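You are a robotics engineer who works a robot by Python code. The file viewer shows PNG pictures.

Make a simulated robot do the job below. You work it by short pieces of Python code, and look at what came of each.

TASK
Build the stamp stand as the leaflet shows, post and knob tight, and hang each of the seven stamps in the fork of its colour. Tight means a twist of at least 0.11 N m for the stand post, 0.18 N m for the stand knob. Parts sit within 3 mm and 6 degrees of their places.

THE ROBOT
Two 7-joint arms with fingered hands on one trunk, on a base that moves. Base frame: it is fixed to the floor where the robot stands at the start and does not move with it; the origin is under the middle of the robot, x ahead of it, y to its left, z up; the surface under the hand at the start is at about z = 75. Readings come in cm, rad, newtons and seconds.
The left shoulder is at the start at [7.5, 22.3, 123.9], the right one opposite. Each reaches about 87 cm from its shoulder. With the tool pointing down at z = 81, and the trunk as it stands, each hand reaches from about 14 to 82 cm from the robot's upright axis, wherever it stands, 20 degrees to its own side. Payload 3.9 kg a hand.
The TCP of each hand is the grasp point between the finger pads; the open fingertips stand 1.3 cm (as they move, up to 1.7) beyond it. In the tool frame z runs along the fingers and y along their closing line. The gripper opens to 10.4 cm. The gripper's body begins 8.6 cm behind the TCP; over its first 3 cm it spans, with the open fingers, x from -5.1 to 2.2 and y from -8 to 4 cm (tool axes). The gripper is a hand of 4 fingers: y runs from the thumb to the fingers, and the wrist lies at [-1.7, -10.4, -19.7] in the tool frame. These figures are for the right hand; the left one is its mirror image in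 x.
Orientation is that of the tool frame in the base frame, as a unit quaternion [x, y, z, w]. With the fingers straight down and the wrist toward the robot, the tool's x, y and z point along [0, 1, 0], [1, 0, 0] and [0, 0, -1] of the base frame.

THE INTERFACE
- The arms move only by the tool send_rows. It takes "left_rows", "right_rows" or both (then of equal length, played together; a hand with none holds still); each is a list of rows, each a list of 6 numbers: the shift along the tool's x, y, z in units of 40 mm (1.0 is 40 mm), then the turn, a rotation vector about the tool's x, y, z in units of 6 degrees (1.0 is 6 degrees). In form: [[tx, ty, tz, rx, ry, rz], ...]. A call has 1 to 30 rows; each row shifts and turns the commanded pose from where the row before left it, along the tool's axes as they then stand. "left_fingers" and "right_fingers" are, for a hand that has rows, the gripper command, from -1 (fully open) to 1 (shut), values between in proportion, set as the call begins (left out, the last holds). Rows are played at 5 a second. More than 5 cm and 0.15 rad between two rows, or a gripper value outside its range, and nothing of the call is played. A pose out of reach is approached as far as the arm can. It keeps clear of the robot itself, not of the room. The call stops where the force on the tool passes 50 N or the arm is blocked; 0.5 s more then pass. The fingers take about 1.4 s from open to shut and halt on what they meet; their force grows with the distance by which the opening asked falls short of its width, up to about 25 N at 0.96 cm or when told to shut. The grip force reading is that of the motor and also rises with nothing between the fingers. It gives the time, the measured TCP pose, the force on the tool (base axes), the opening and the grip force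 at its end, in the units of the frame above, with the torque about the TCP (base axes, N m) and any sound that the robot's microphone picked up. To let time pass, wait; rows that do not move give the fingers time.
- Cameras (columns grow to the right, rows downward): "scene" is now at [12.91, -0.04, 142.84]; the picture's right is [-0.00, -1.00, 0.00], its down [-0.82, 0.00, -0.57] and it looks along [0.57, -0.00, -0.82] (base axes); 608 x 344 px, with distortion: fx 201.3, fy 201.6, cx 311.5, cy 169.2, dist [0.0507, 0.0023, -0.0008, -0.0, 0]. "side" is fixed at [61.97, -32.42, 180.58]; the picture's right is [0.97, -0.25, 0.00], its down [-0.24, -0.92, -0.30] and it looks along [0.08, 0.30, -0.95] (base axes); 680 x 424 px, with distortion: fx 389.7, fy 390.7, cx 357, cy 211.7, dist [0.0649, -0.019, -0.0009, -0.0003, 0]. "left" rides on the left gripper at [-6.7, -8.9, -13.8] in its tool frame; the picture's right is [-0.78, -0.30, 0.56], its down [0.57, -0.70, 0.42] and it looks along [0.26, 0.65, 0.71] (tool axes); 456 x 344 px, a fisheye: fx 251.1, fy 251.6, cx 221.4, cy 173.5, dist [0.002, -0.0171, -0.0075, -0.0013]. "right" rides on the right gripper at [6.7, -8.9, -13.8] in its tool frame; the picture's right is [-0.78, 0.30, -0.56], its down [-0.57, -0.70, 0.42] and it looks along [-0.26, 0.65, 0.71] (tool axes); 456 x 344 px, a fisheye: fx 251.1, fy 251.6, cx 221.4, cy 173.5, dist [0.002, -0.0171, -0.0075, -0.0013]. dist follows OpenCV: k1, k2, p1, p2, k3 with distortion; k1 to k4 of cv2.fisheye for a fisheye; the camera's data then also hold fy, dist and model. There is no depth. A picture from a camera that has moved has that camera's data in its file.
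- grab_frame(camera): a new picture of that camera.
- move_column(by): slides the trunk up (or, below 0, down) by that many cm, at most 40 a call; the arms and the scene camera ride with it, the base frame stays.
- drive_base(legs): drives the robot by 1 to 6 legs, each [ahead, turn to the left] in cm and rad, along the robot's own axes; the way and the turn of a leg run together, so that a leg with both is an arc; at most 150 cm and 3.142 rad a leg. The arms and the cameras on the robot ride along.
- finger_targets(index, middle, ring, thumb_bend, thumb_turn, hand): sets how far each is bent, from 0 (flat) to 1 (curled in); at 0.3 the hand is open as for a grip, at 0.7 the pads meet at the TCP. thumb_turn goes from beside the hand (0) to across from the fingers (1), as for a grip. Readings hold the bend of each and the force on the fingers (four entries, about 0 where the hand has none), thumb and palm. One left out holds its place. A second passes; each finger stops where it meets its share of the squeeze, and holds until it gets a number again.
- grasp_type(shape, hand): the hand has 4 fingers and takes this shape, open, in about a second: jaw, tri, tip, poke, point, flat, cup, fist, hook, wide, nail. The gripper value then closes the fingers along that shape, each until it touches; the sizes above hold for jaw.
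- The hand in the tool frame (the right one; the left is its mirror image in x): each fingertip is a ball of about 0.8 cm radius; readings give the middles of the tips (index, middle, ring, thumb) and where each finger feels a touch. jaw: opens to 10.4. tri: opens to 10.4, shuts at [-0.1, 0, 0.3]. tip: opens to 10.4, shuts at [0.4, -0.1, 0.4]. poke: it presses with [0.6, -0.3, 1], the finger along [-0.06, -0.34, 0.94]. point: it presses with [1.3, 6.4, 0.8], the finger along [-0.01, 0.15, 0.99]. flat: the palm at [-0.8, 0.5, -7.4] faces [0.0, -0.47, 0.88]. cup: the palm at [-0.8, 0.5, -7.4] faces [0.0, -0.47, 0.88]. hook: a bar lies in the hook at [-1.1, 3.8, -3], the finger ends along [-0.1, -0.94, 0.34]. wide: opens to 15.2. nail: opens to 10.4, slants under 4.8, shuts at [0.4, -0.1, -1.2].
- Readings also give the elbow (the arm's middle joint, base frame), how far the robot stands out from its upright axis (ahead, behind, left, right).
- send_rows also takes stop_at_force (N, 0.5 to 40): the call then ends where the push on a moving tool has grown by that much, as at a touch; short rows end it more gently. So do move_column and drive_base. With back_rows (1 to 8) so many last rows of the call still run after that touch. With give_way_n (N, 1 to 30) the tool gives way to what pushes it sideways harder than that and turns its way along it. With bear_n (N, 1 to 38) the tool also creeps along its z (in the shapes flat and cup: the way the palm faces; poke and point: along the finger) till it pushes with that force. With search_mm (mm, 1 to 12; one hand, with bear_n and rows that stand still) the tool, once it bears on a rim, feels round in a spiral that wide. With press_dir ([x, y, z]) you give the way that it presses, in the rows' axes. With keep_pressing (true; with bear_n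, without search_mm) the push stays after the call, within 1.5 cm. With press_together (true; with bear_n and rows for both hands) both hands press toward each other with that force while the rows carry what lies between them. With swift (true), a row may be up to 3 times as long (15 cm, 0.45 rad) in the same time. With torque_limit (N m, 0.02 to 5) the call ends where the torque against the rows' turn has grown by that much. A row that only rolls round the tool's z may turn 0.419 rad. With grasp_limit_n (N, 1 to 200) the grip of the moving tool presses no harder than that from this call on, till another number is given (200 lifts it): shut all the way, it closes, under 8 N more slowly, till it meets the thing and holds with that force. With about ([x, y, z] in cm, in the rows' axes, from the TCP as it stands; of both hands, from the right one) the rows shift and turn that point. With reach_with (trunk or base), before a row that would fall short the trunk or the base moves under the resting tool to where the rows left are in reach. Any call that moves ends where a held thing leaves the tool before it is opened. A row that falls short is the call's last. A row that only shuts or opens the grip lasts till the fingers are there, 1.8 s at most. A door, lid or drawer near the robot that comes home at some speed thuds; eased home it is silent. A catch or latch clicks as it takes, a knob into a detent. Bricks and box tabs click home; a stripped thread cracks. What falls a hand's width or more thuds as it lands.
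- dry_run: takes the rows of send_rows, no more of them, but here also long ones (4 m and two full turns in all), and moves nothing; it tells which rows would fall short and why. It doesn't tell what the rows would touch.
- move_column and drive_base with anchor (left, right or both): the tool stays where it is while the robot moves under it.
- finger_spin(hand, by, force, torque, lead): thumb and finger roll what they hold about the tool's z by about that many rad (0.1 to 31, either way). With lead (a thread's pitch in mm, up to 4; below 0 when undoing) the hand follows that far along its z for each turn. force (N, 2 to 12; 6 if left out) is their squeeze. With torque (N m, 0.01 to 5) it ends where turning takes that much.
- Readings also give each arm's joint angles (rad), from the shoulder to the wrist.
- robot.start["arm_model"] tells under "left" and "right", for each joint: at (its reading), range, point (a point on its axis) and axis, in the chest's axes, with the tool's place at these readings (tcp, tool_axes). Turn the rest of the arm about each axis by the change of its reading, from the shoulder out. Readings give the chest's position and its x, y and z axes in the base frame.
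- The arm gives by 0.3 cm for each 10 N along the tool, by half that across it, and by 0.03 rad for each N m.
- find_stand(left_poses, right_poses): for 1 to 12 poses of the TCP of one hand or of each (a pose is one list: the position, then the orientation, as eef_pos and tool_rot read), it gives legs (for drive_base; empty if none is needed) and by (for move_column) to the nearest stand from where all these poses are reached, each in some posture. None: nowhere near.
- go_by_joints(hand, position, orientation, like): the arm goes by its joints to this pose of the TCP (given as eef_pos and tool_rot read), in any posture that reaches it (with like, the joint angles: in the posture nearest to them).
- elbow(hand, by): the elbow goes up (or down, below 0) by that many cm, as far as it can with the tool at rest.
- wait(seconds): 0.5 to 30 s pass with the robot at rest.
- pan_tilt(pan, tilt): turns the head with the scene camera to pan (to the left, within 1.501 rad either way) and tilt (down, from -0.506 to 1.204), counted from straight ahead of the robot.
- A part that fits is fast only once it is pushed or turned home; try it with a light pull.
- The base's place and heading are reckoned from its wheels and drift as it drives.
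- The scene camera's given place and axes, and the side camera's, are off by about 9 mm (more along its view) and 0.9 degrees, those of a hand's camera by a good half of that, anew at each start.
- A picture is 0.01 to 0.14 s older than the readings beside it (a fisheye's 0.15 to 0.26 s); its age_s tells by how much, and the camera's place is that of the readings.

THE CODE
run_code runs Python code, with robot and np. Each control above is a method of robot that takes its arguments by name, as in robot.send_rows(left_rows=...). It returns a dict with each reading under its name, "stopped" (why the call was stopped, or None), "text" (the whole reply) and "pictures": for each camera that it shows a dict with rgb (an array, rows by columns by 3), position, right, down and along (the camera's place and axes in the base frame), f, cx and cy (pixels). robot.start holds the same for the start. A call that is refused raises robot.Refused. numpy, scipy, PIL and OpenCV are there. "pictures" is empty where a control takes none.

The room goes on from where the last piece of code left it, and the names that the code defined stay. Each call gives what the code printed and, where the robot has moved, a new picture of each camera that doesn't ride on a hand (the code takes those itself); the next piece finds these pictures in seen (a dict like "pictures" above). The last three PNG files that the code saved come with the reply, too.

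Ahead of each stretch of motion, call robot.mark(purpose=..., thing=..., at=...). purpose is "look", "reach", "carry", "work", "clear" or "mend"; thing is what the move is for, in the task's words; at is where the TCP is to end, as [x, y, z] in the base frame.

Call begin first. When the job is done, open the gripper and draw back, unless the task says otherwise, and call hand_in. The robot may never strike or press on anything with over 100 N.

Request:
begin()

```text
The code runs in /workdir/runs/start0.
time: 0.0
left_eef_pos: [55.97, 21.83, 97.98]
left_tool_rot: [0.707, 0.708, 0.0, 0.0]
left_ft_force: [-0.3, -0.7, -0.3]
left_wrist_torque: [0.03, 0.0, 0.0]
left_grip_width: 10.38
left_grip_force: 0.0
left_shape: jaw
left_bend: [0.3, 0.3, 0.3, 0.3, 0.98]
left_finger forces: [0.1, 0.0, 0.0, 0.1, 0.0, 0.0]
left_fingertips: [[-1.21, 5.96, 0.31], [1.04, 6.0, 0.34], [3.56, 6.05, 0.02], [-0.08, -5.94, 0.08]]
left_joint angles: [0.257, 0.262, -0.178, 2.077, 0.131, -1.641, 0.342]
left_elbow: [17.56, 28.78, 97.29]
right_eef_pos: [43.28, -21.33, 104.45]
right_tool_rot: [0.708, 0.707, -0.001, 0.0]
right_ft_force: [0.2, 0.5, 0.1]
right_wrist_torque: [-0.01, -0.01, 0.0]
right_grip_width: 10.36
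right_grip_force: 0.1
right_shape: jaw
right_bend: [0.3, 0.3, 0.3, 0.3, 0.98]
right_finger forces: [0.0, 0.0, 0.1, 0.0, 0.0, 0.0]
right_fingertips: [[1.17, 5.88, 0.26], [-1.12, 5.97, 0.38], [-3.57, 5.85, -0.04], [-0.03, -5.99, 0.11]]
right_joint angles: [0.12, -0.042, -0.176, 2.508, -0.157, -1.988, 0.098]
right_elbow: [13.47, -20.28, 95.66]
trunk travel left (down, up): [-69.1, 24.9]
robot x, y, heading: [0.04, 0.1, -0.001]
stands out: [63.7, 23.5, 35.2, 28.2]
chest position: [0.02, 0.03, 123.74]
chest axes: [[1.0, 0.0, -0.0001], [0.0, 1.0, 0.0], [0.0001, 0.0, 1.0]]
head pan, tilt: [-0.005, 0.969]
at 0 s; pictures: scene, side
```

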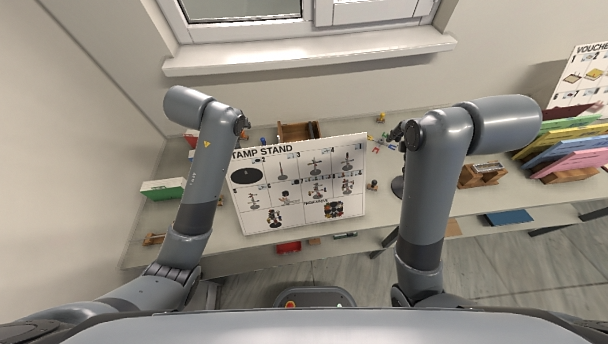

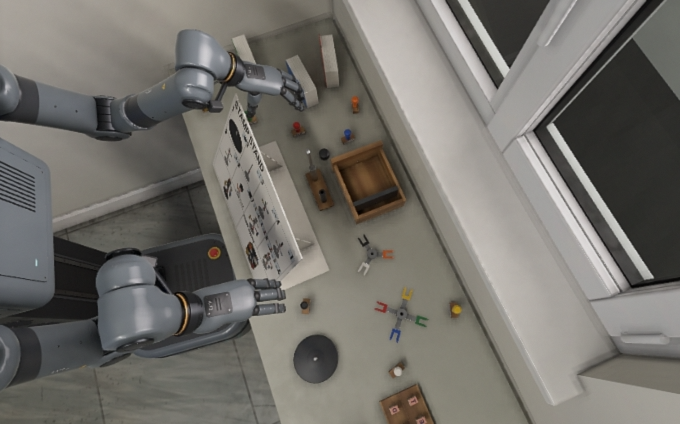

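```python
from PIL import Image
import cv2, json
print(robot.start.keys())
P=robot.start['pictures']
print({k:{a:(b if a!='rgb' else b.shape) for a,b in v.items()} for k,v in P.items()})
def save(rgb,name,box=None,s=3):
    im=Image.fromarray(rgb)
    if box: im=im.crop(box)
    im=im.resize((int(im.width*s),int(im.height*s)),Image.LANCZOS); im.save(name)
save(P['scene']['rgb'],'a.png',(215,115,385,245),7)
l=robot.grab_frame(camera='left'); r=robot.grab_frame(camera='right')
print(l.keys()); print(l['text'])
save(l['pictures']['left']['rgb'],'b.png',s=2.5)
save(r['pictures']['right']['rgb'],'c.png',s=2.5)
print(robot.start['arm_model'])
```

```text
dict_keys(['stopped', 'text', 'time', 'left_eef_pos', 'left_tool_rot', 'left_ft_force', 'left_wrist_torque', 'left_grip_width', 'left_grip_force', 'left_shape', 'left_bend', 'left_finger forces', 'left_fingertips', 'left_joint angles', 'left_elbow', 'right_eef_pos', 'right_tool_rot', 'right_ft_force', 'right_wrist_torque', 'right_grip_width', 'right_grip_force', 'right_shape', 'right_bend', 'right_finger forces', 'right_fingertips', 'right_joint angles', 'right_elbow', 'trunk travel left (down, up)', 'robot x, y, heading', 'stands out', 'chest position', 'chest axes', 'head pan, tilt', 'pictures', 'arm_model'])
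{'scene': {'position': array([ 1.2910e+01, -4.0000e-02,  1.4284e+02]), 'right': array([-0.0046, -1.    ,  0.    ]), 'down': array([-0.8239,  0.0038, -0.5667]), 'along': array([ 0.5667, -0.0026, -0.8239]), 'f': 201.3, 'cx': 311.5, 'cy': 169.2, 'fy': 201.6, 'dist': array([ 0.0507,  0.0023, -0.0008, -0.    ,  0.    ]), 'model': 'radial', 'age_s': 0.02, 'rgb': (344, 608, 3)}, 'right': {'position': array([ 34.44, -14.42, 118.15]), 'right': array([ 0.296 , -0.776 ,  0.5568]), 'down': array([-0.7019, -0.5721, -0.4242]), 'along': array([ 0.6479, -0.2652, -0.714 ]), 'f': 251.1, 'cx': 221.4, 'cy': 173.5, 'fy': 251.6, 'dist': array([ 0.002 , -0.0171, -0.0075, -0.0013]), 'model': 'fisheye', 'age_s': 0.213, 'rgb': (344, 456, 3)}, 'left': {'position': array([ 46.96,  15.02, 111.87]), 'right': array([-0.2975, -0.7754, -0.5571]), 'down': array([-0.7007,  0.5736, -0.4242]), 'along': array([ 0.6484,  0.2641, -0.714 ]), 'f': 251.1, 'cx': 221.4, 'cy': 173.5, 'fy': 251.6, 'dist': array([ 0.002 , -0.0171, -0.0075, -0.0013]), 'model': 'fisheye', 'age_s': 0.211, 'rgb': (344, 456, 3)}, 'side': {'position': array([ 61.97, -32.42, 180.58]), 'right': array([ 0.9681, -0.2507,  0.    ]), 'down': array([-0.2387, -0.922 , -0.3049]), 'along': array([ 0.0764,  0.2952, -0.9524]), 'f': 389.7, 'cx': 357.0, 'cy': 211.7, 'fy': 390.7, 'dist': array([ 0.0649, -0.019 , -0.0009, -0.0003,  0.    ]), 'model': 'radial', 'age_s': 0.11, 'rgb': (424, 680, 3)}}
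dict_keys(['stopped', 'text', 'taken', 'pictures'])
taken
{'left': {'at': [0.25656, 0.2625, -0.17733, 2.07729, 0.13142, -1.64131, 0.34208], 'range': [[-1.15192, 2.96706], [-0.40143, 2.56563], [-2.56563, 2.56563], [0.03491, 2.51327], [-2.86234, 2.86234], [-2.00713, 2.00713], [-3.00197, 3.00197]], 'point': [[6.98, 15.35, 0.01], [7.5, 22.28, 0.07], [9.7, 24.45, -8.03], [17.67, 28.78, -26.38], [27.43, 25.43, -21.75], [45.48, 23.47, -6.09], [48.79, 23.47, -10.49]], 'axis': [[0.0, -0.9553, -0.2955], [0.9673, -0.075, 0.2425], [-0.2536, -0.2499, 0.9345], [-0.18, -0.937, -0.2994], [-0.708, 0.3347, -0.6218], [-0.2679, -0.942, -0.202], [-0.6019, 0.0, 0.7986]], 'slides': [False, False, False, False, False, False, False], 'tcp': [55.93, 21.79, -25.75], 'tool_axes': [[0.0, 1.0, 0.0001], [1.0, 0.0, 0.0001], [0.0001, 0.0001, -1.0]]}, 'right': {'at': [0.12078, -0.04119, -0.17628, 2.50874, -0.15725, -1.98863, 0.09791], 'range': [[-1.15192, 2.96706], [-0.40143, 2.56563], [-2.56563, 2.56563], [0.03491, 2.51327], [-2.86234, 2.86234], [-2.00713, 2.00713], [-3.00197, 3.00197]], 'point': [[6.98, -15.36, 0.01], [7.23, -22.3, 0.02], [8.22, -21.93, -8.59], [13.41, -20.43, -28.32], [21.2, -18.87, -20.28], [32.86, -22.93, 0.28], [36.17, -22.93, -4.11]], 'axis': [[0.0, -0.9553, 0.2955], [-0.9927, -0.0356, -0.1153], [0.1137, 0.0433, -0.9926], [0.2138, -0.9767, -0.0181], [0.4822, 0.0894, 0.8715], [0.0781, -0.9952, 0.0588], [0.6019, 0.0, -0.7986]], 'slides': [False, False, False, False, False, False, False], 'tcp': [43.3, -21.24, -19.37], 'tool_axes': [[0.0, 1.0, 0.0001], [1.0, 0.0, 0.0001], [0.0001, 0.0001, -1.0]]}}
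at 0 s; pictures: a.png, b.png, c.png
```

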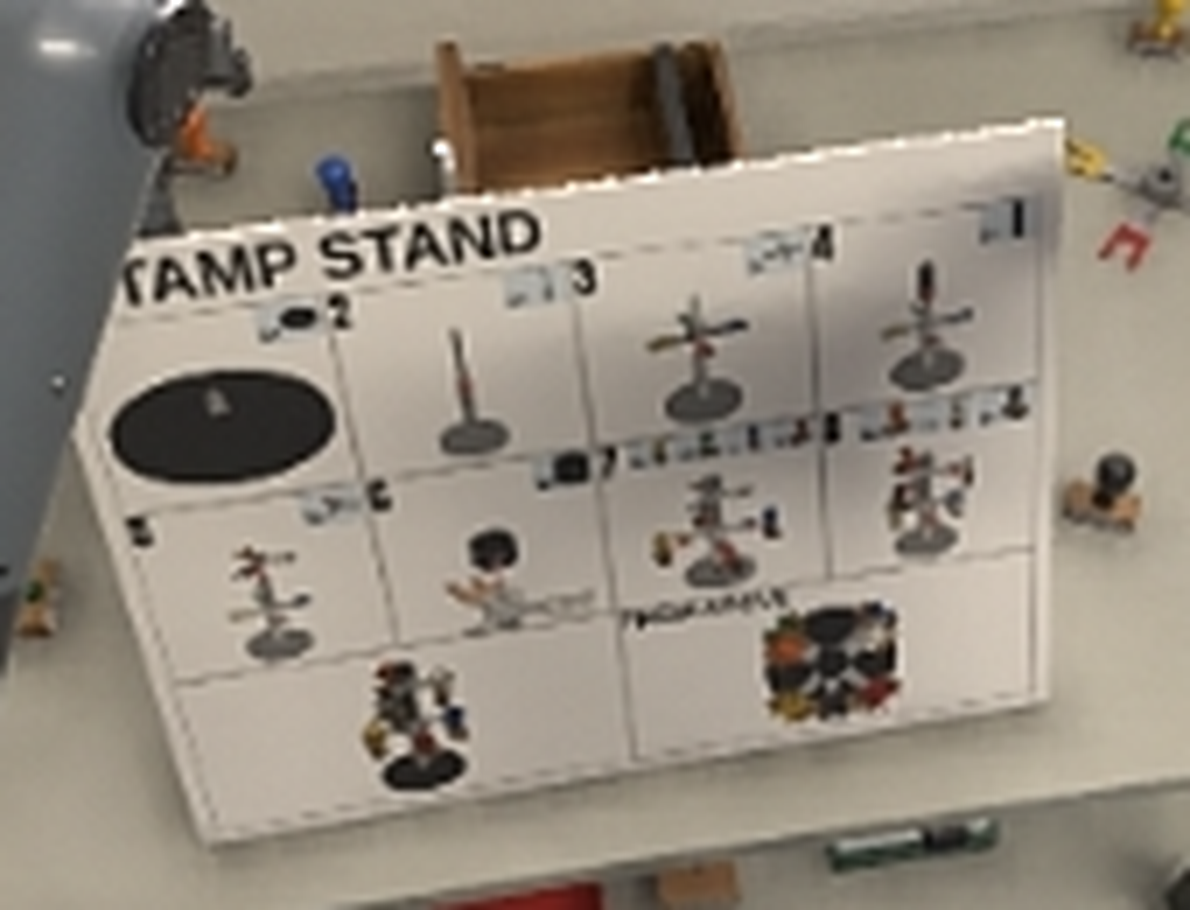

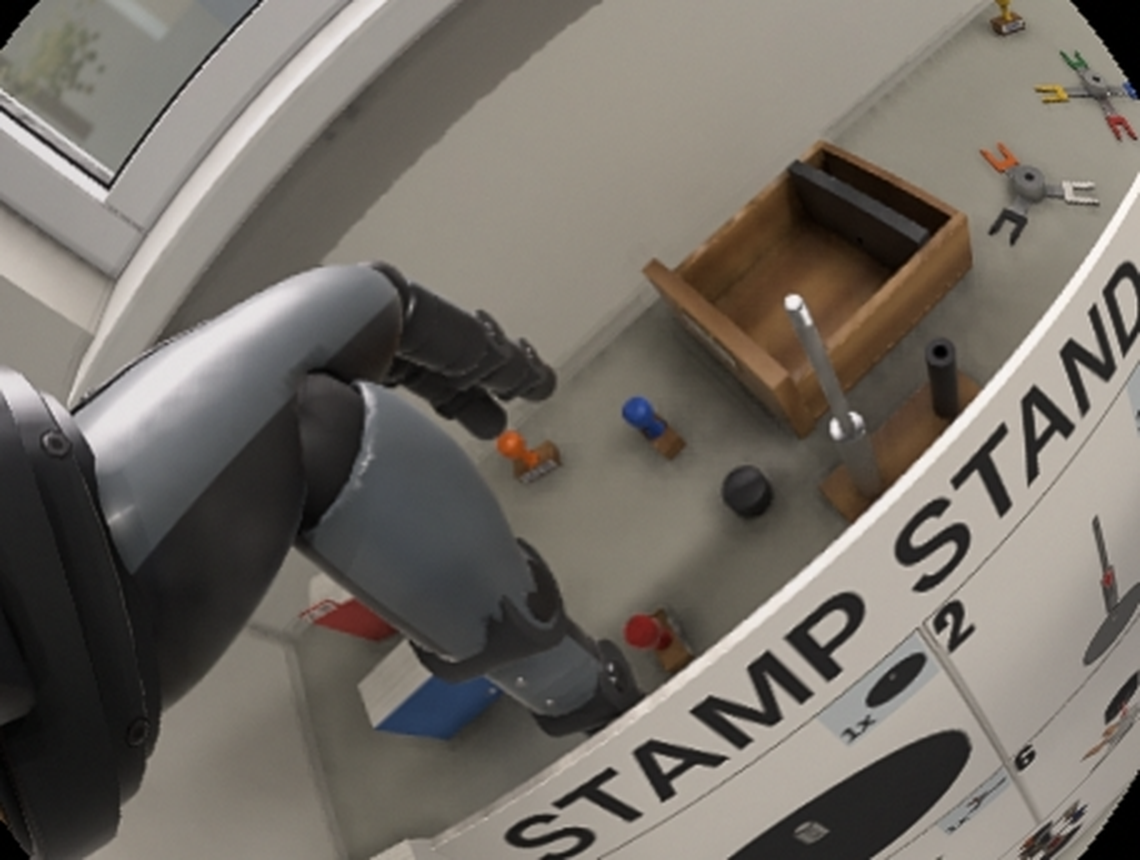

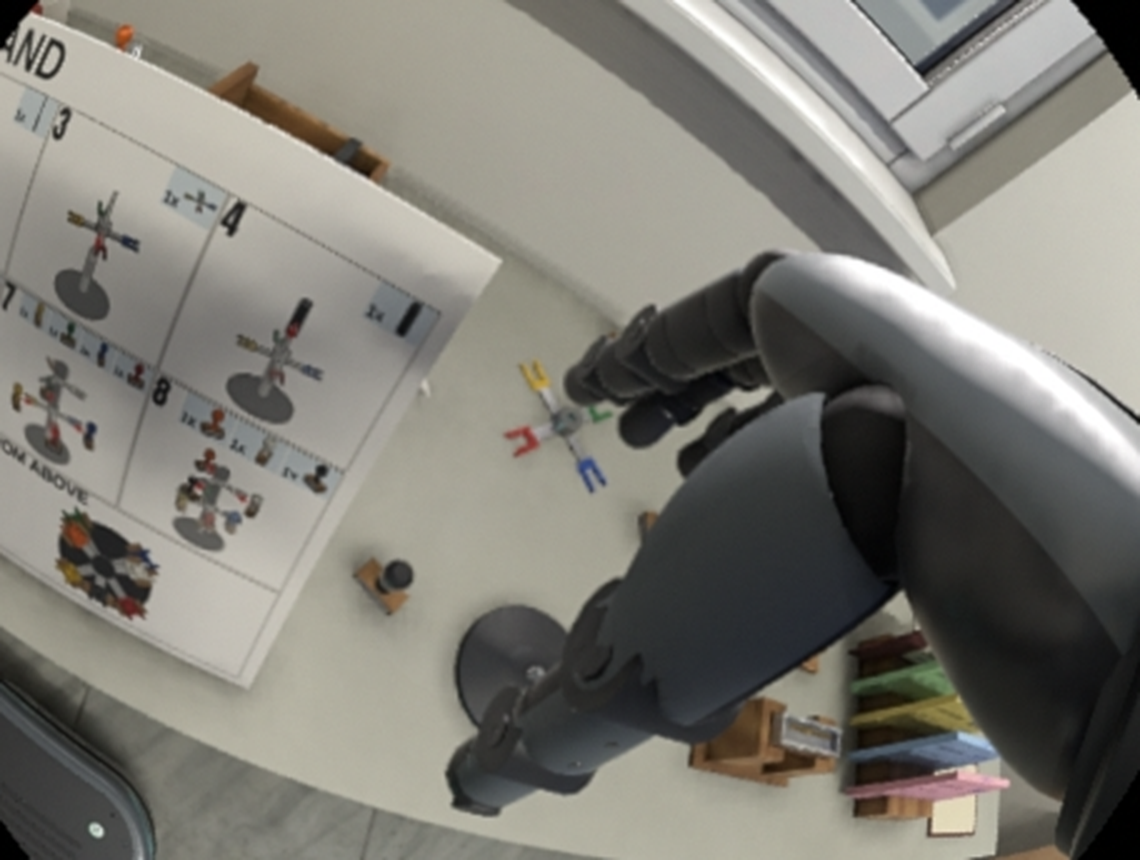

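```python
L0=l['pictures']['left']; R0=r['pictures']['right']; S0=P['side']; C0=P['scene']
def ray(c,u,v):
    K=np.array([[c['f'],0,c['cx']],[0,c['fy'],c['cy']],[0,0,1.]])
    p=np.array([[[u,v]]],float)
    if c['model']=='fisheye': n=cv2.fisheye.undistortPoints(p,K,np.array(c['dist'],float))
    else: n=cv2.undistortPoints(p,K,np.array(c['dist'],float))
    x,y=n[0,0]
    d=x*np.array(c['right'])+y*np.array(c['down'])+np.array(c['along'])
    return np.array(c['position'],float),d/np.linalg.norm(d)
def atz(c,u,v,z):
    o,d=ray(c,u,v); return o+d*(z-o[2])/d[2]
def proj(c,p):
    p=np.atleast_2d(np.array(p,float))-np.array(c['position'])
    q=np.stack([p@c['right'],p@c['down'],p@c['along']],1)
    K=np.array([[c['f'],0,c['cx']],[0,c['fy'],c['cy']],[0,0,1.]])
    if c['model']=='fisheye':
        r_=np.hypot(q[:,0],q[:,1]); th=np.arctan2(r_,q[:,2]); k=c['dist']
        td=th*(1+k[0]*th**2+k[1]*th**4+k[2]*th**6+k[3]*th**8)
        s=td/np.maximum(r_,1e-9)
        o=np.stack([c['f']*q[:,0]*s+c['cx'],c['fy']*q[:,1]*s+c['cy']],1)
    else:
        o=cv2.projectPoints(q,np.zeros(3),np.zeros(3),K,np.array(c['dist'],float))[0][:,0]
    return o if len(o)>1 else o[0]
def tri(*obs):
    A=np.zeros((3,3));b=np.zeros(3);rs=[]
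    for c,u,v in obs:
        o,d=ray(c,u,v);M=np.eye(3)-np.outer(d,d);A+=M;b+=M@o;rs.append((o,d))
    p=np.linalg.solve(A,b)
    return p,[round(float(np.linalg.norm(np.cross(p-o,d))),2) for o,d in rs]
from PIL import ImageDraw
def zoom(c,name,box,s=6,grid=10,marks=None,gain=1.0):
    rgb=c['rgb']
    if gain!=1.0: rgb=(255*(rgb/255.)**(1/gain)).astype(np.uint8)
    im=Image.fromarray(rgb).crop(box); im=im.resize((int(im.width*s),int(im.height*s)),Image.BICUBIC)
    d=ImageDraw.Draw(im)
    if grid:
        for u in range((box[0]//grid+1)*grid,box[2],grid):
            x=(u-box[0]+.5)*s; d.line([x,0,x,8],fill=(255,255,0)); d.text((x+2,8),str(u),fill=(255,255,0))
        for v in range((box[1]//grid+1)*grid,box[3],grid):
            y=(v-box[1]+.5)*s; d.line([0,y,8,y],fill=(255,255,0)); d.text((10,y-5),str(v),fill=(255,255,0))
    if marks is not None:
        for m in marks:
            x=(m[0]-box[0]+.5)*s;y=(m[1]-box[1]+.5)*s
            d.ellipse([x-1.5,y-1.5,x+1.5,y+1.5],fill=(0,255,255))
    im.save(name)
zoom(S0,'a.png',(220,20,430,240),5)
zoom(S0,'b.png',(270,220,490,424),5)
zoom(R0,'c.png',(0,20,200,280),4.5,grid=0)
```

```text
at 0 s; pictures: a.png, b.png, c.png
```

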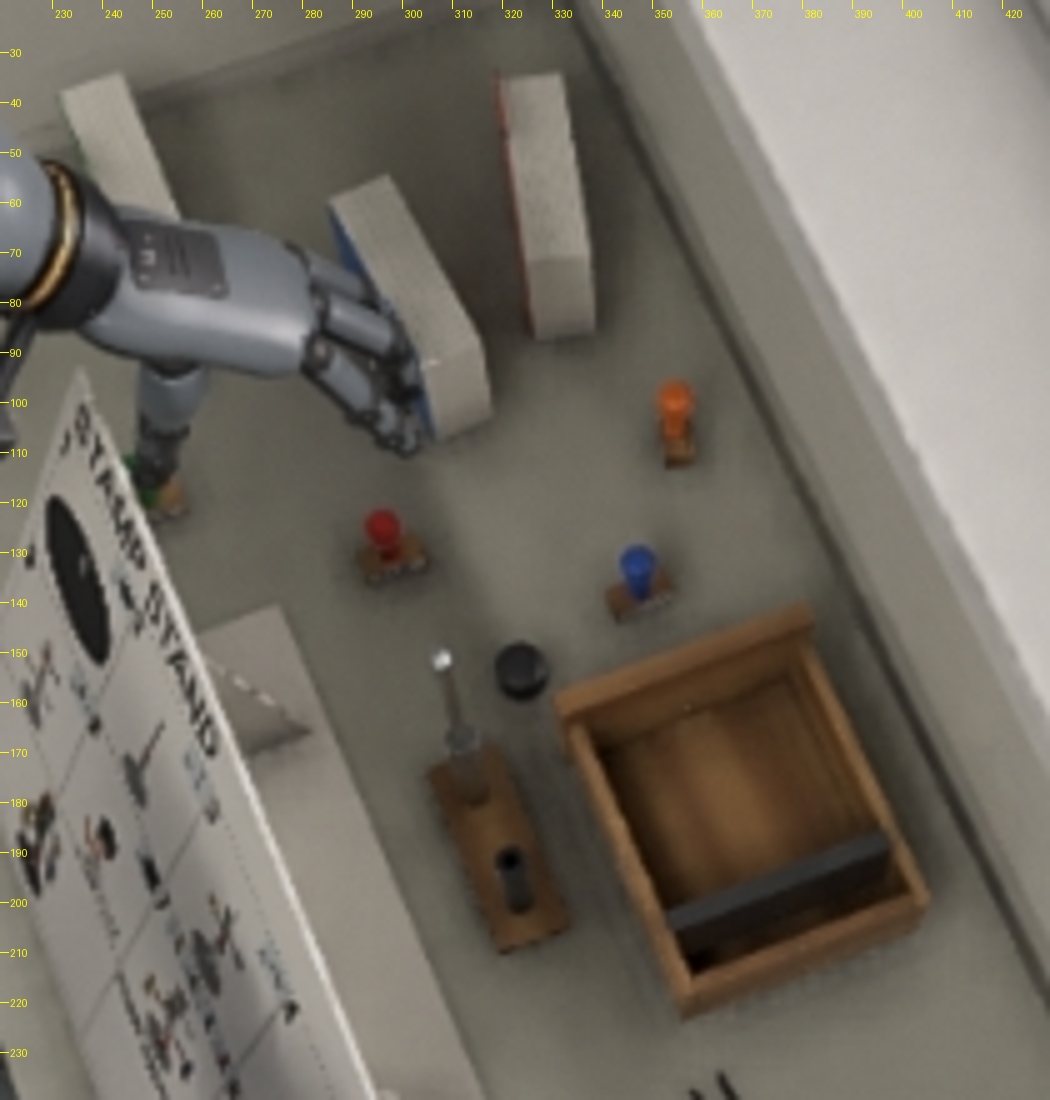

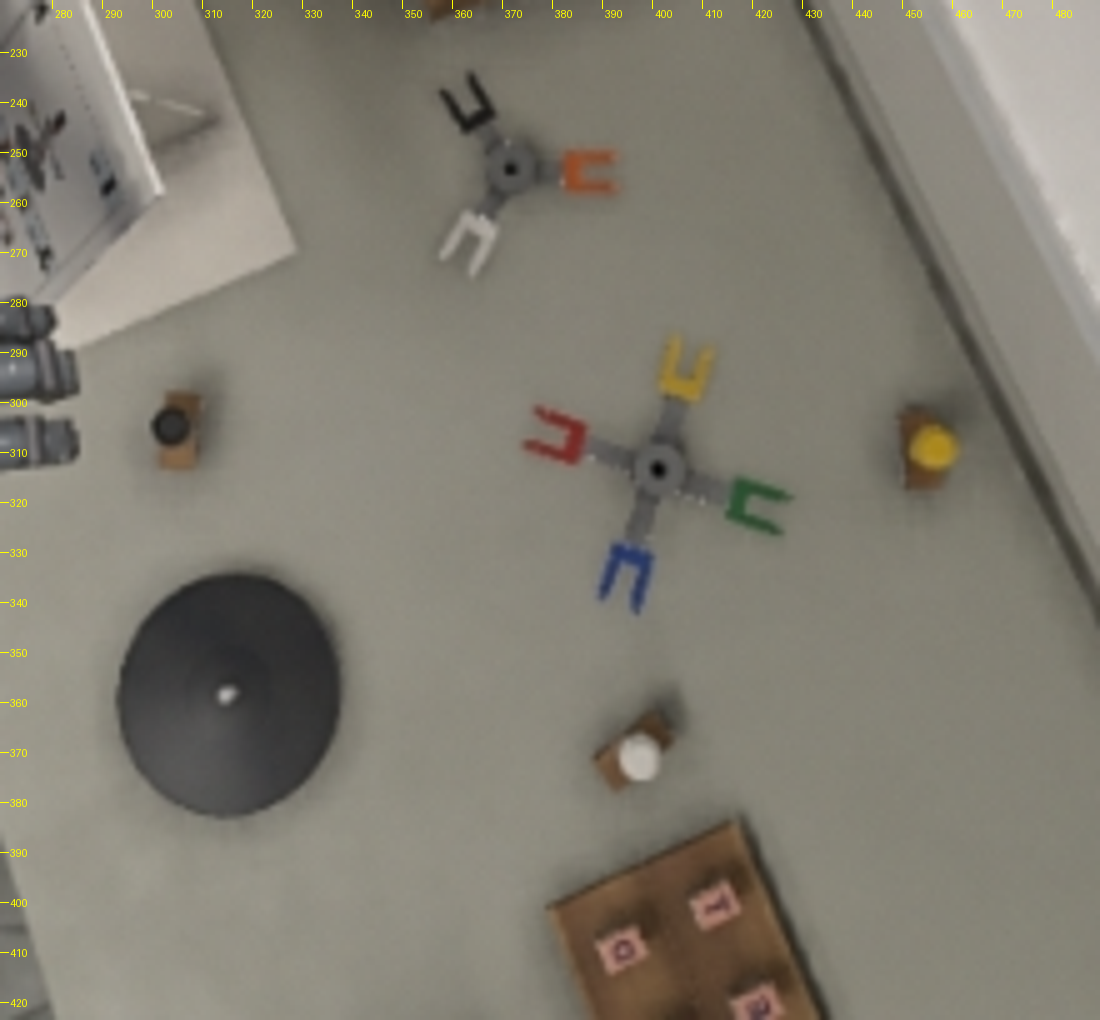

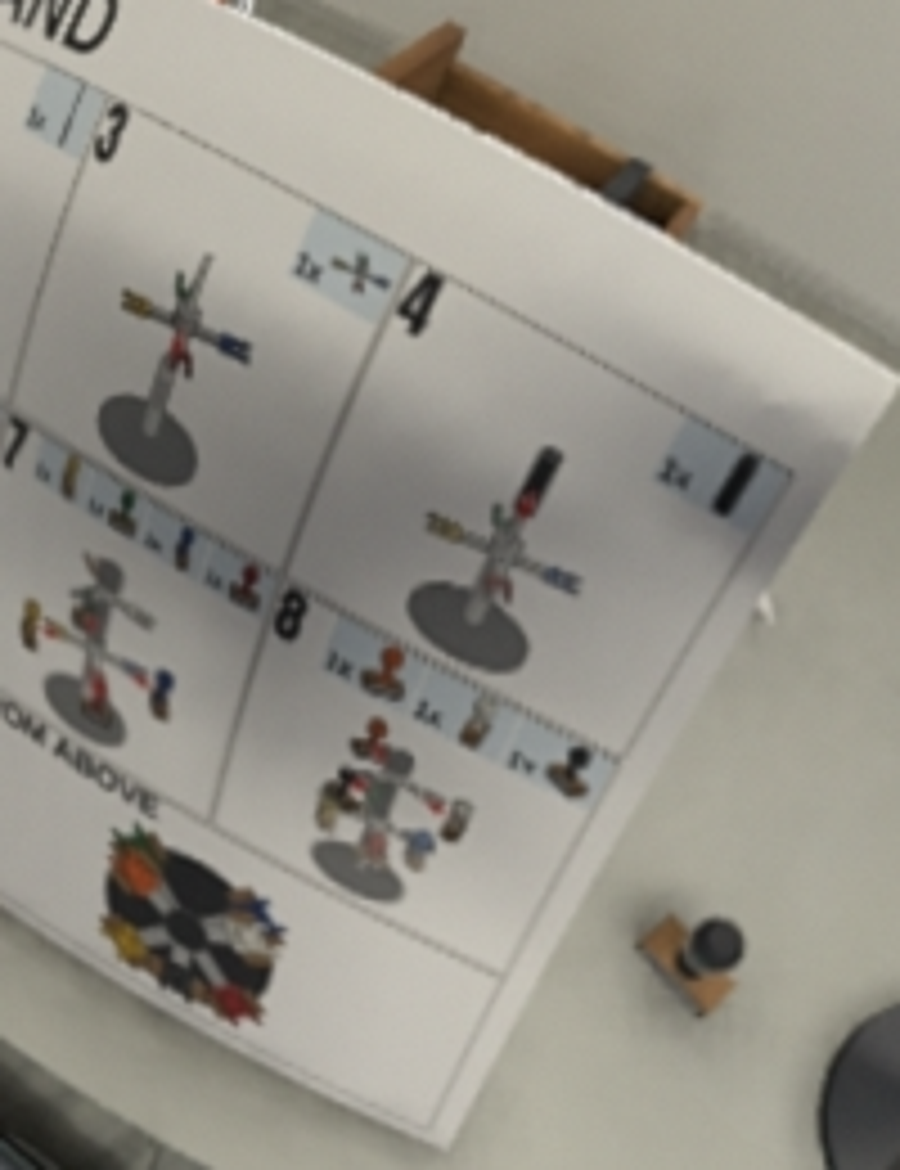

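```python
zoom(L0,'a.png',(180,60,400,290),5)
zoom(L0,'b.png',(370,0,456,110),9,gain=1.1)
zoom(C0,'c.png',(340,100,440,220),9)
for n,(u,v) in dict(base=(315.3,358.6),s4=(401.3,313.3),s3=(371.6,253.3),black=(305,305.5),white=(396,370),yellow=(454,309),red=(298,131),blue=(347,138),orange=(355,107),green=(252,119),knob=(324,154),blockA=(314,178),blockB=(323,200)).items():
    print(n,atz(S0,u,v,75).round(1),atz(S0,u,v,77).round(1))
```

```text
base [ 50.6 -34.6  75. ] [ 50.8 -34.6  77. ]
s4 [ 74.7 -29.5  75. ] [ 74.4 -29.6  77. ]
s3 [ 71.3 -12.3  75. ] [ 71.1 -12.7  77. ]
black [ 50.7 -21.3  75. ] [ 50.9 -21.5  77. ]
white [ 69.5 -42.2  75. ] [ 69.4 -42.   77. ]
yellow [ 88.3 -31.9  75. ] [ 87.8 -31.9  77. ]
red [59.5 29.6 75. ] [59.6 28.4 77. ]
blue [73.4 23.6 75. ] [73.1 22.6 77. ]
orange [78.3 33.3 75. ] [78.  32.1 77. ]
green [46.9 37.  75. ] [47.1 35.7 77. ]
knob [65.4 20.2 75. ] [65.4 19.2 77. ]
blockA [60.9 13.4 75. ] [60.9 12.6 77. ]
blockB [61.9  6.2 75. ] [61.9  5.4 77. ]
at 0 s; pictures: a.png, b.png, c.png
```

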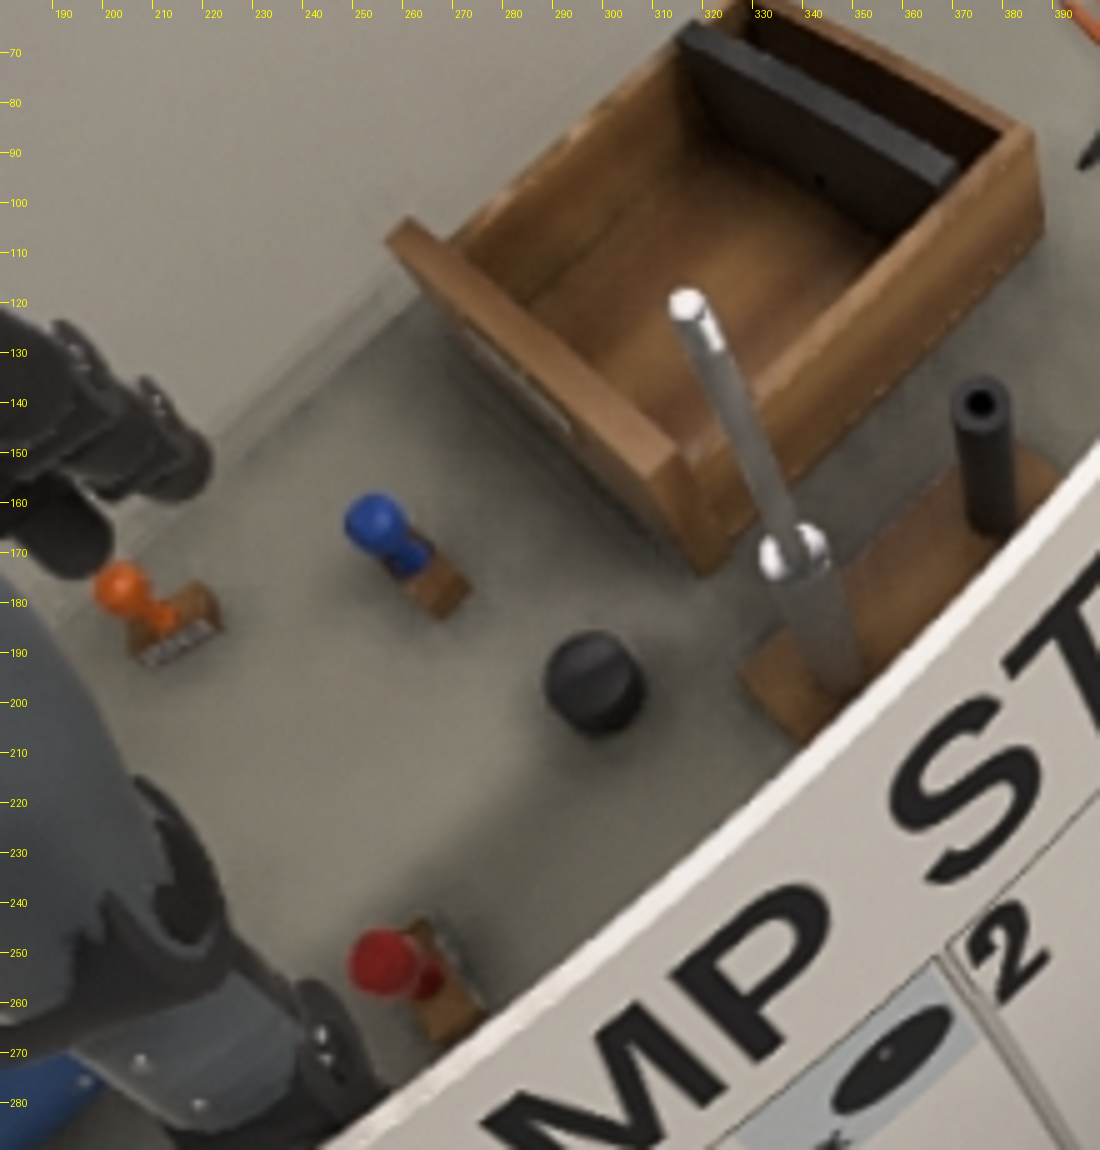

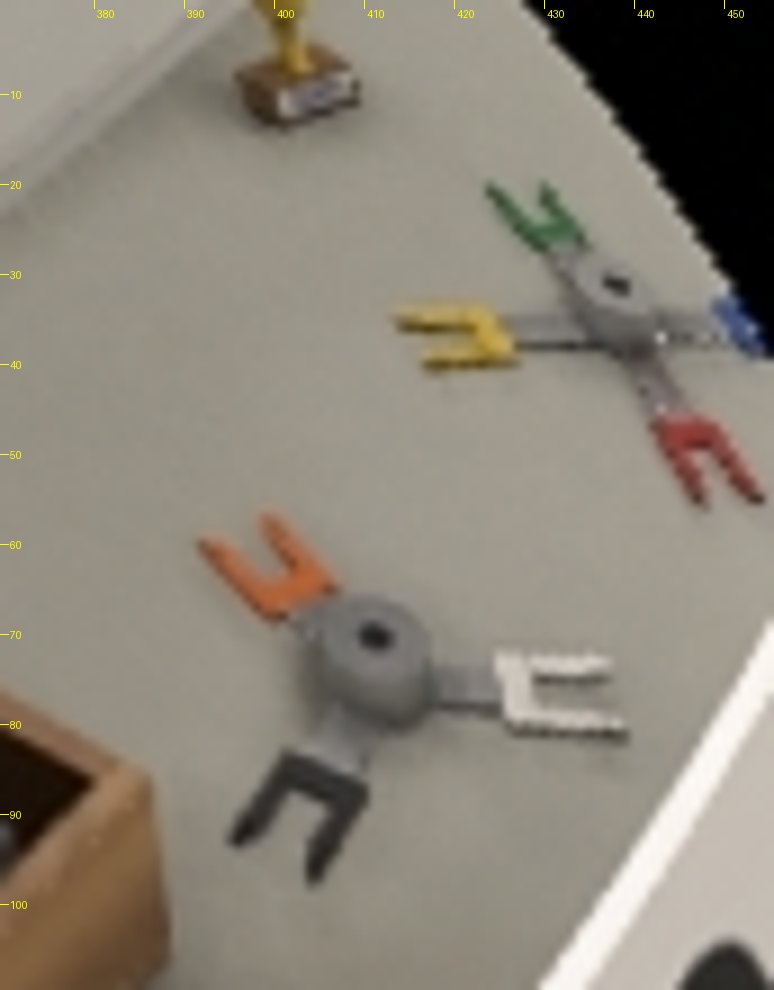

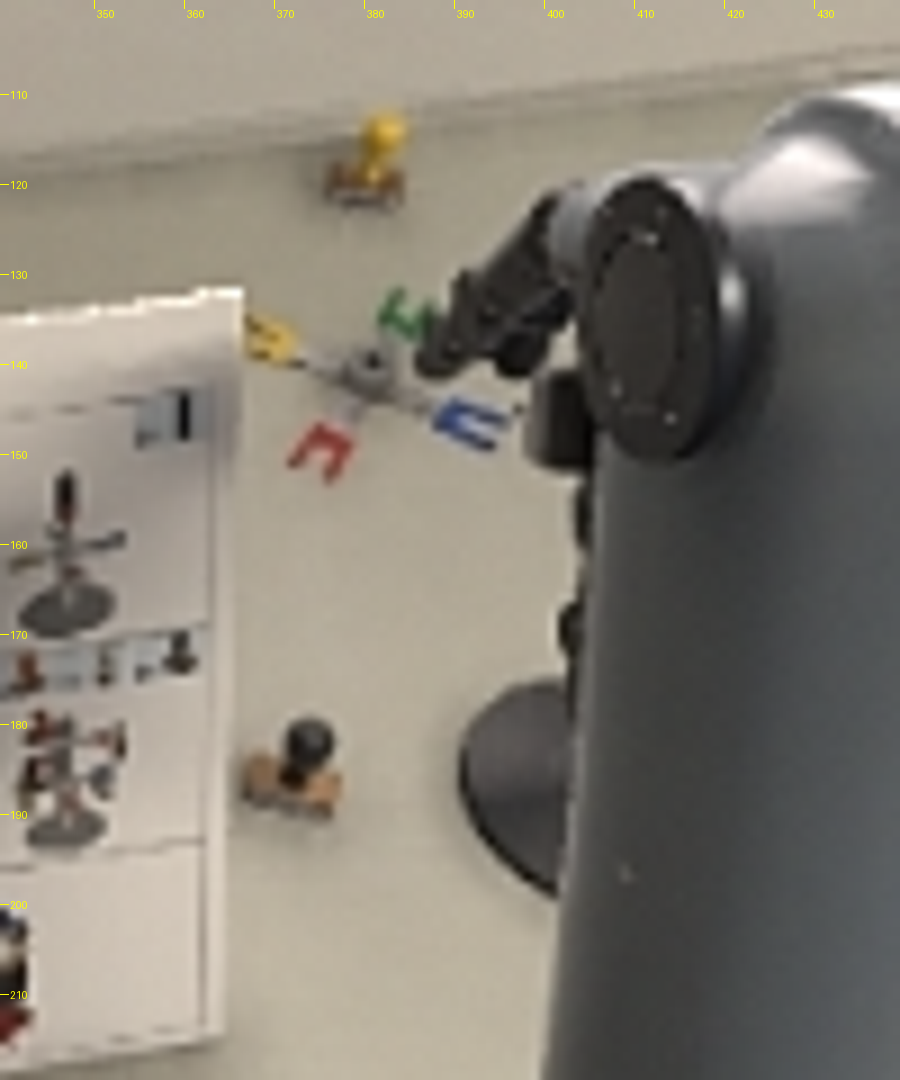

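```python
zoom(R0,'a.png',(130,130,270,300),7)
T={}
T['s4']=tri((S0,401.3,313.3),(L0,438,31),(C0,381,139.3))
T['s3']=tri((S0,371.6,253.3),(L0,411.2,70.2))
T['post']=tri((S0,308,151.3),(L0,317,120.3))
T['shoulder']=tri((S0,311.7,167),(L0,338,169.5))
T['sleeve']=tri((S0,321.6,191.4),(L0,375.5,140))
T['blue']=tri((S0,347,131.8),(L0,254.5,164.3))
T['red']=tri((S0,296,124.7),(L0,256,251.8))
T['orange']=tri((S0,354.6,99),(L0,203.7,177.3))
T['knob']=tri((S0,323.7,153.7),(L0,298.3,196))
T['black']=tri((S0,303.8,304.7),(R0,158.5,229.8),(C0,374,182))
T['yellow']=tri((S0,456.3,309),(C0,382.3,114.3))
T['leafR']=tri((S0,302,258),(R0,199.5,104),(C0,366.5,131.5))
T['leafL']=tri((S0,236,93),(L0,160,336))
T['leafBR']=tri((R0,98.5,275),(C0,364.5,214.3))
for k,v in T.items(): print(k,v[0].round(2),v[1])
zoom(C0,'b.png',(120,100,300,260),6)
zoom(L0,'c.png',(120,200,456,344),3.5)
```

```text
s4 [ 74.11 -30.14  77.27] [0.61, 0.08, 0.67]
s3 [ 70.89 -12.96  77.84] [0.22, 0.22]
post [60.99 11.61 94.96] [0.34, 0.34]
shoulder [60.81 11.68 85.77] [0.37, 0.37]
sleeve [61.81  5.12 83.95] [0.32, 0.32]
blue [72.77 21.3  81.28] [0.84, 0.84]
red [59.27 26.31 82.76] [0.75, 0.75]
orange [77.73 31.07 80.82] [1.04, 1.04]
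knob [64.9  17.99 78.63] [0.57, 0.57]
black [ 50.63 -22.16  80.22] [0.7, 0.06, 0.65]
yellow [ 87.37 -32.62  79.69] [0.65, 0.65]
leafR [ 54.64 -15.29 101.94] [0.58, 0.31, 0.79]
leafL [ 48.8   25.88 102.37] [0.59, 0.59]
leafBR [ 39.09 -17.68  78.26] [0.35, 0.35]
at 0 s; pictures: a.png, b.png, c.png
```

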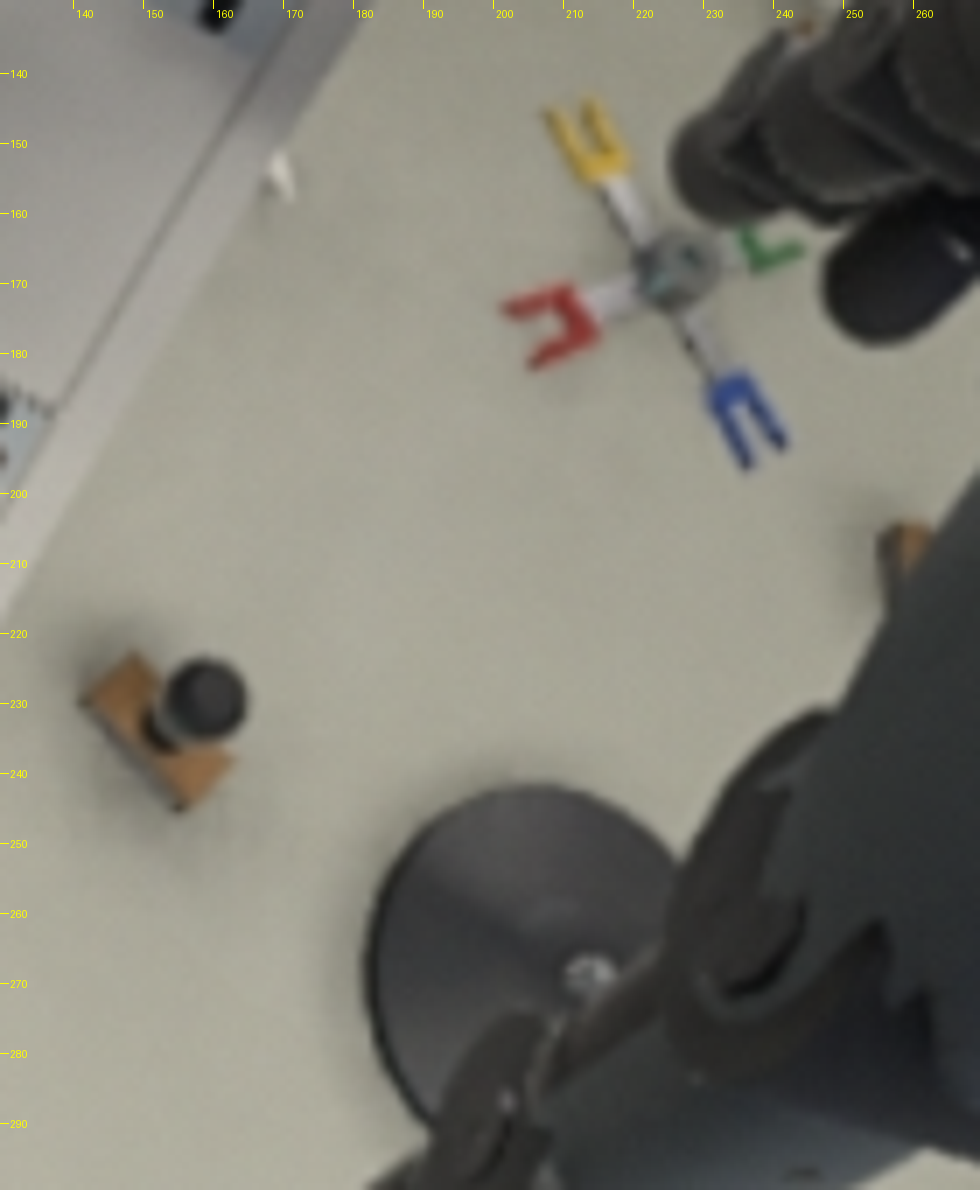

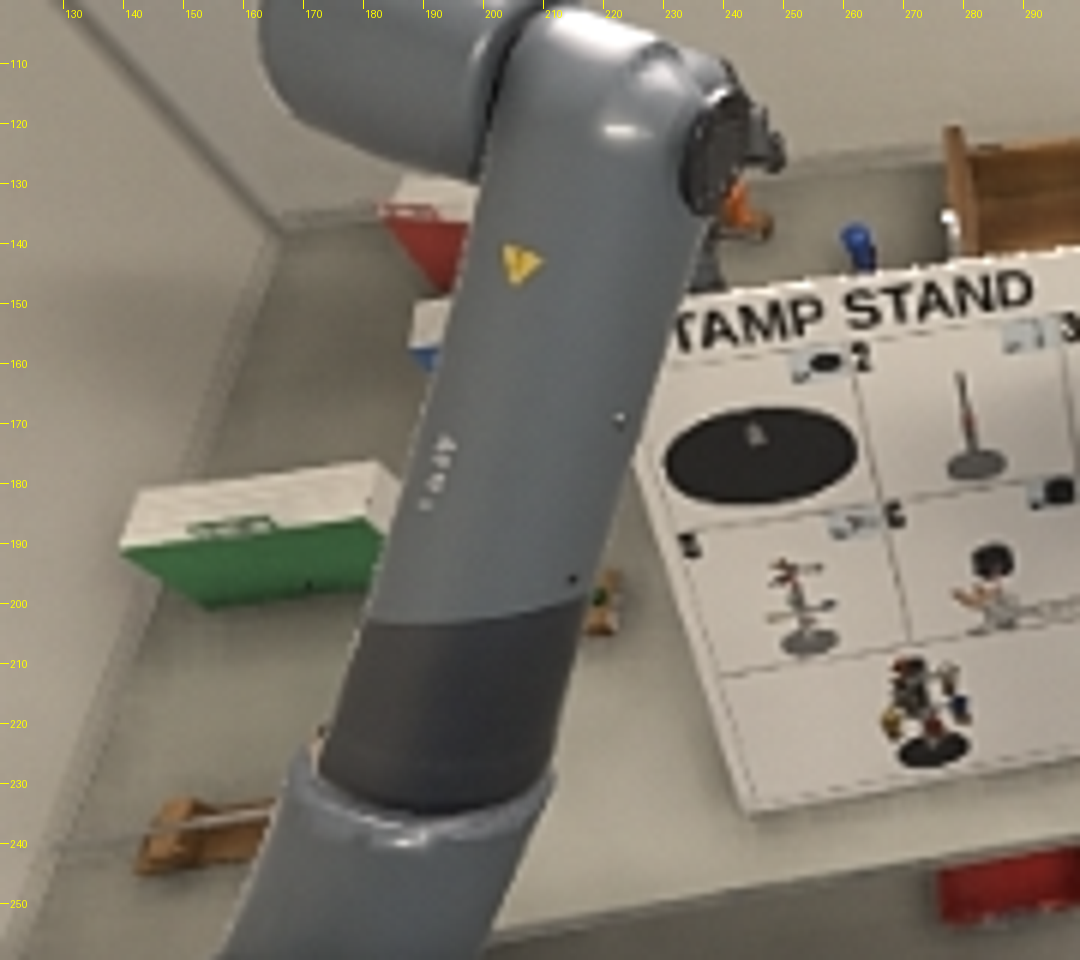

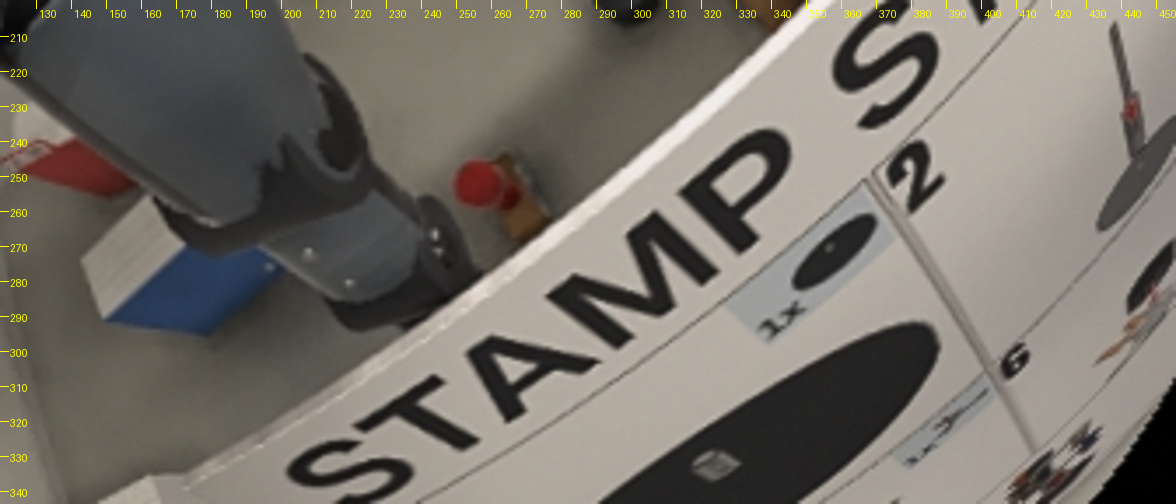

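```python
from scipy.spatial.transform import Rotation as Rot
from scipy.optimize import least_squares
TR=T['leafR'][0]; TL=T['leafL'][0]; BR=T['leafBR'][0]
ex=(TR-TL); W=np.linalg.norm(ex); ex/=W
ey=(BR-TR); ey-=ex*(ey@ex); H=np.linalg.norm(ey); ey/=H
print(W,H,ex,ey,(BR-TR)@ex)
def rect(c,x0,x1,y0,y1,s,O=None):
    xs=np.arange(x0,x1,1/s); ys=np.arange(y0,y1,1/s)
    X,Y=np.meshgrid(xs,ys)
    pts=(TL if O is None else O)+X[...,None]*ex+Y[...,None]*ey
    uv=proj(c,pts.reshape(-1,3)).reshape(len(ys),len(xs),2).astype(np.float32)
    return cv2.remap(c['rgb'],uv[...,0],uv[...,1],cv2.INTER_CUBIC)
Image.fromarray(rect(R0,0,43,0,30,28)).save('a.png')
Image.fromarray(np.vstack([rect(R0,20,42,19,30,50),rect(C0,20,42,19,30,50)])).save('b.png')
zoom(C0,'c.png',(140,0,480,140),3.5,grid=20)
```

```text
41.58813127478168 28.421072007980314 [ 0.14036656 -0.9900449  -0.01040796] [-0.54903793 -0.06908513 -0.83293733] 0.4280152509738284
at 0 s; pictures: a.png, b.png, c.png
```

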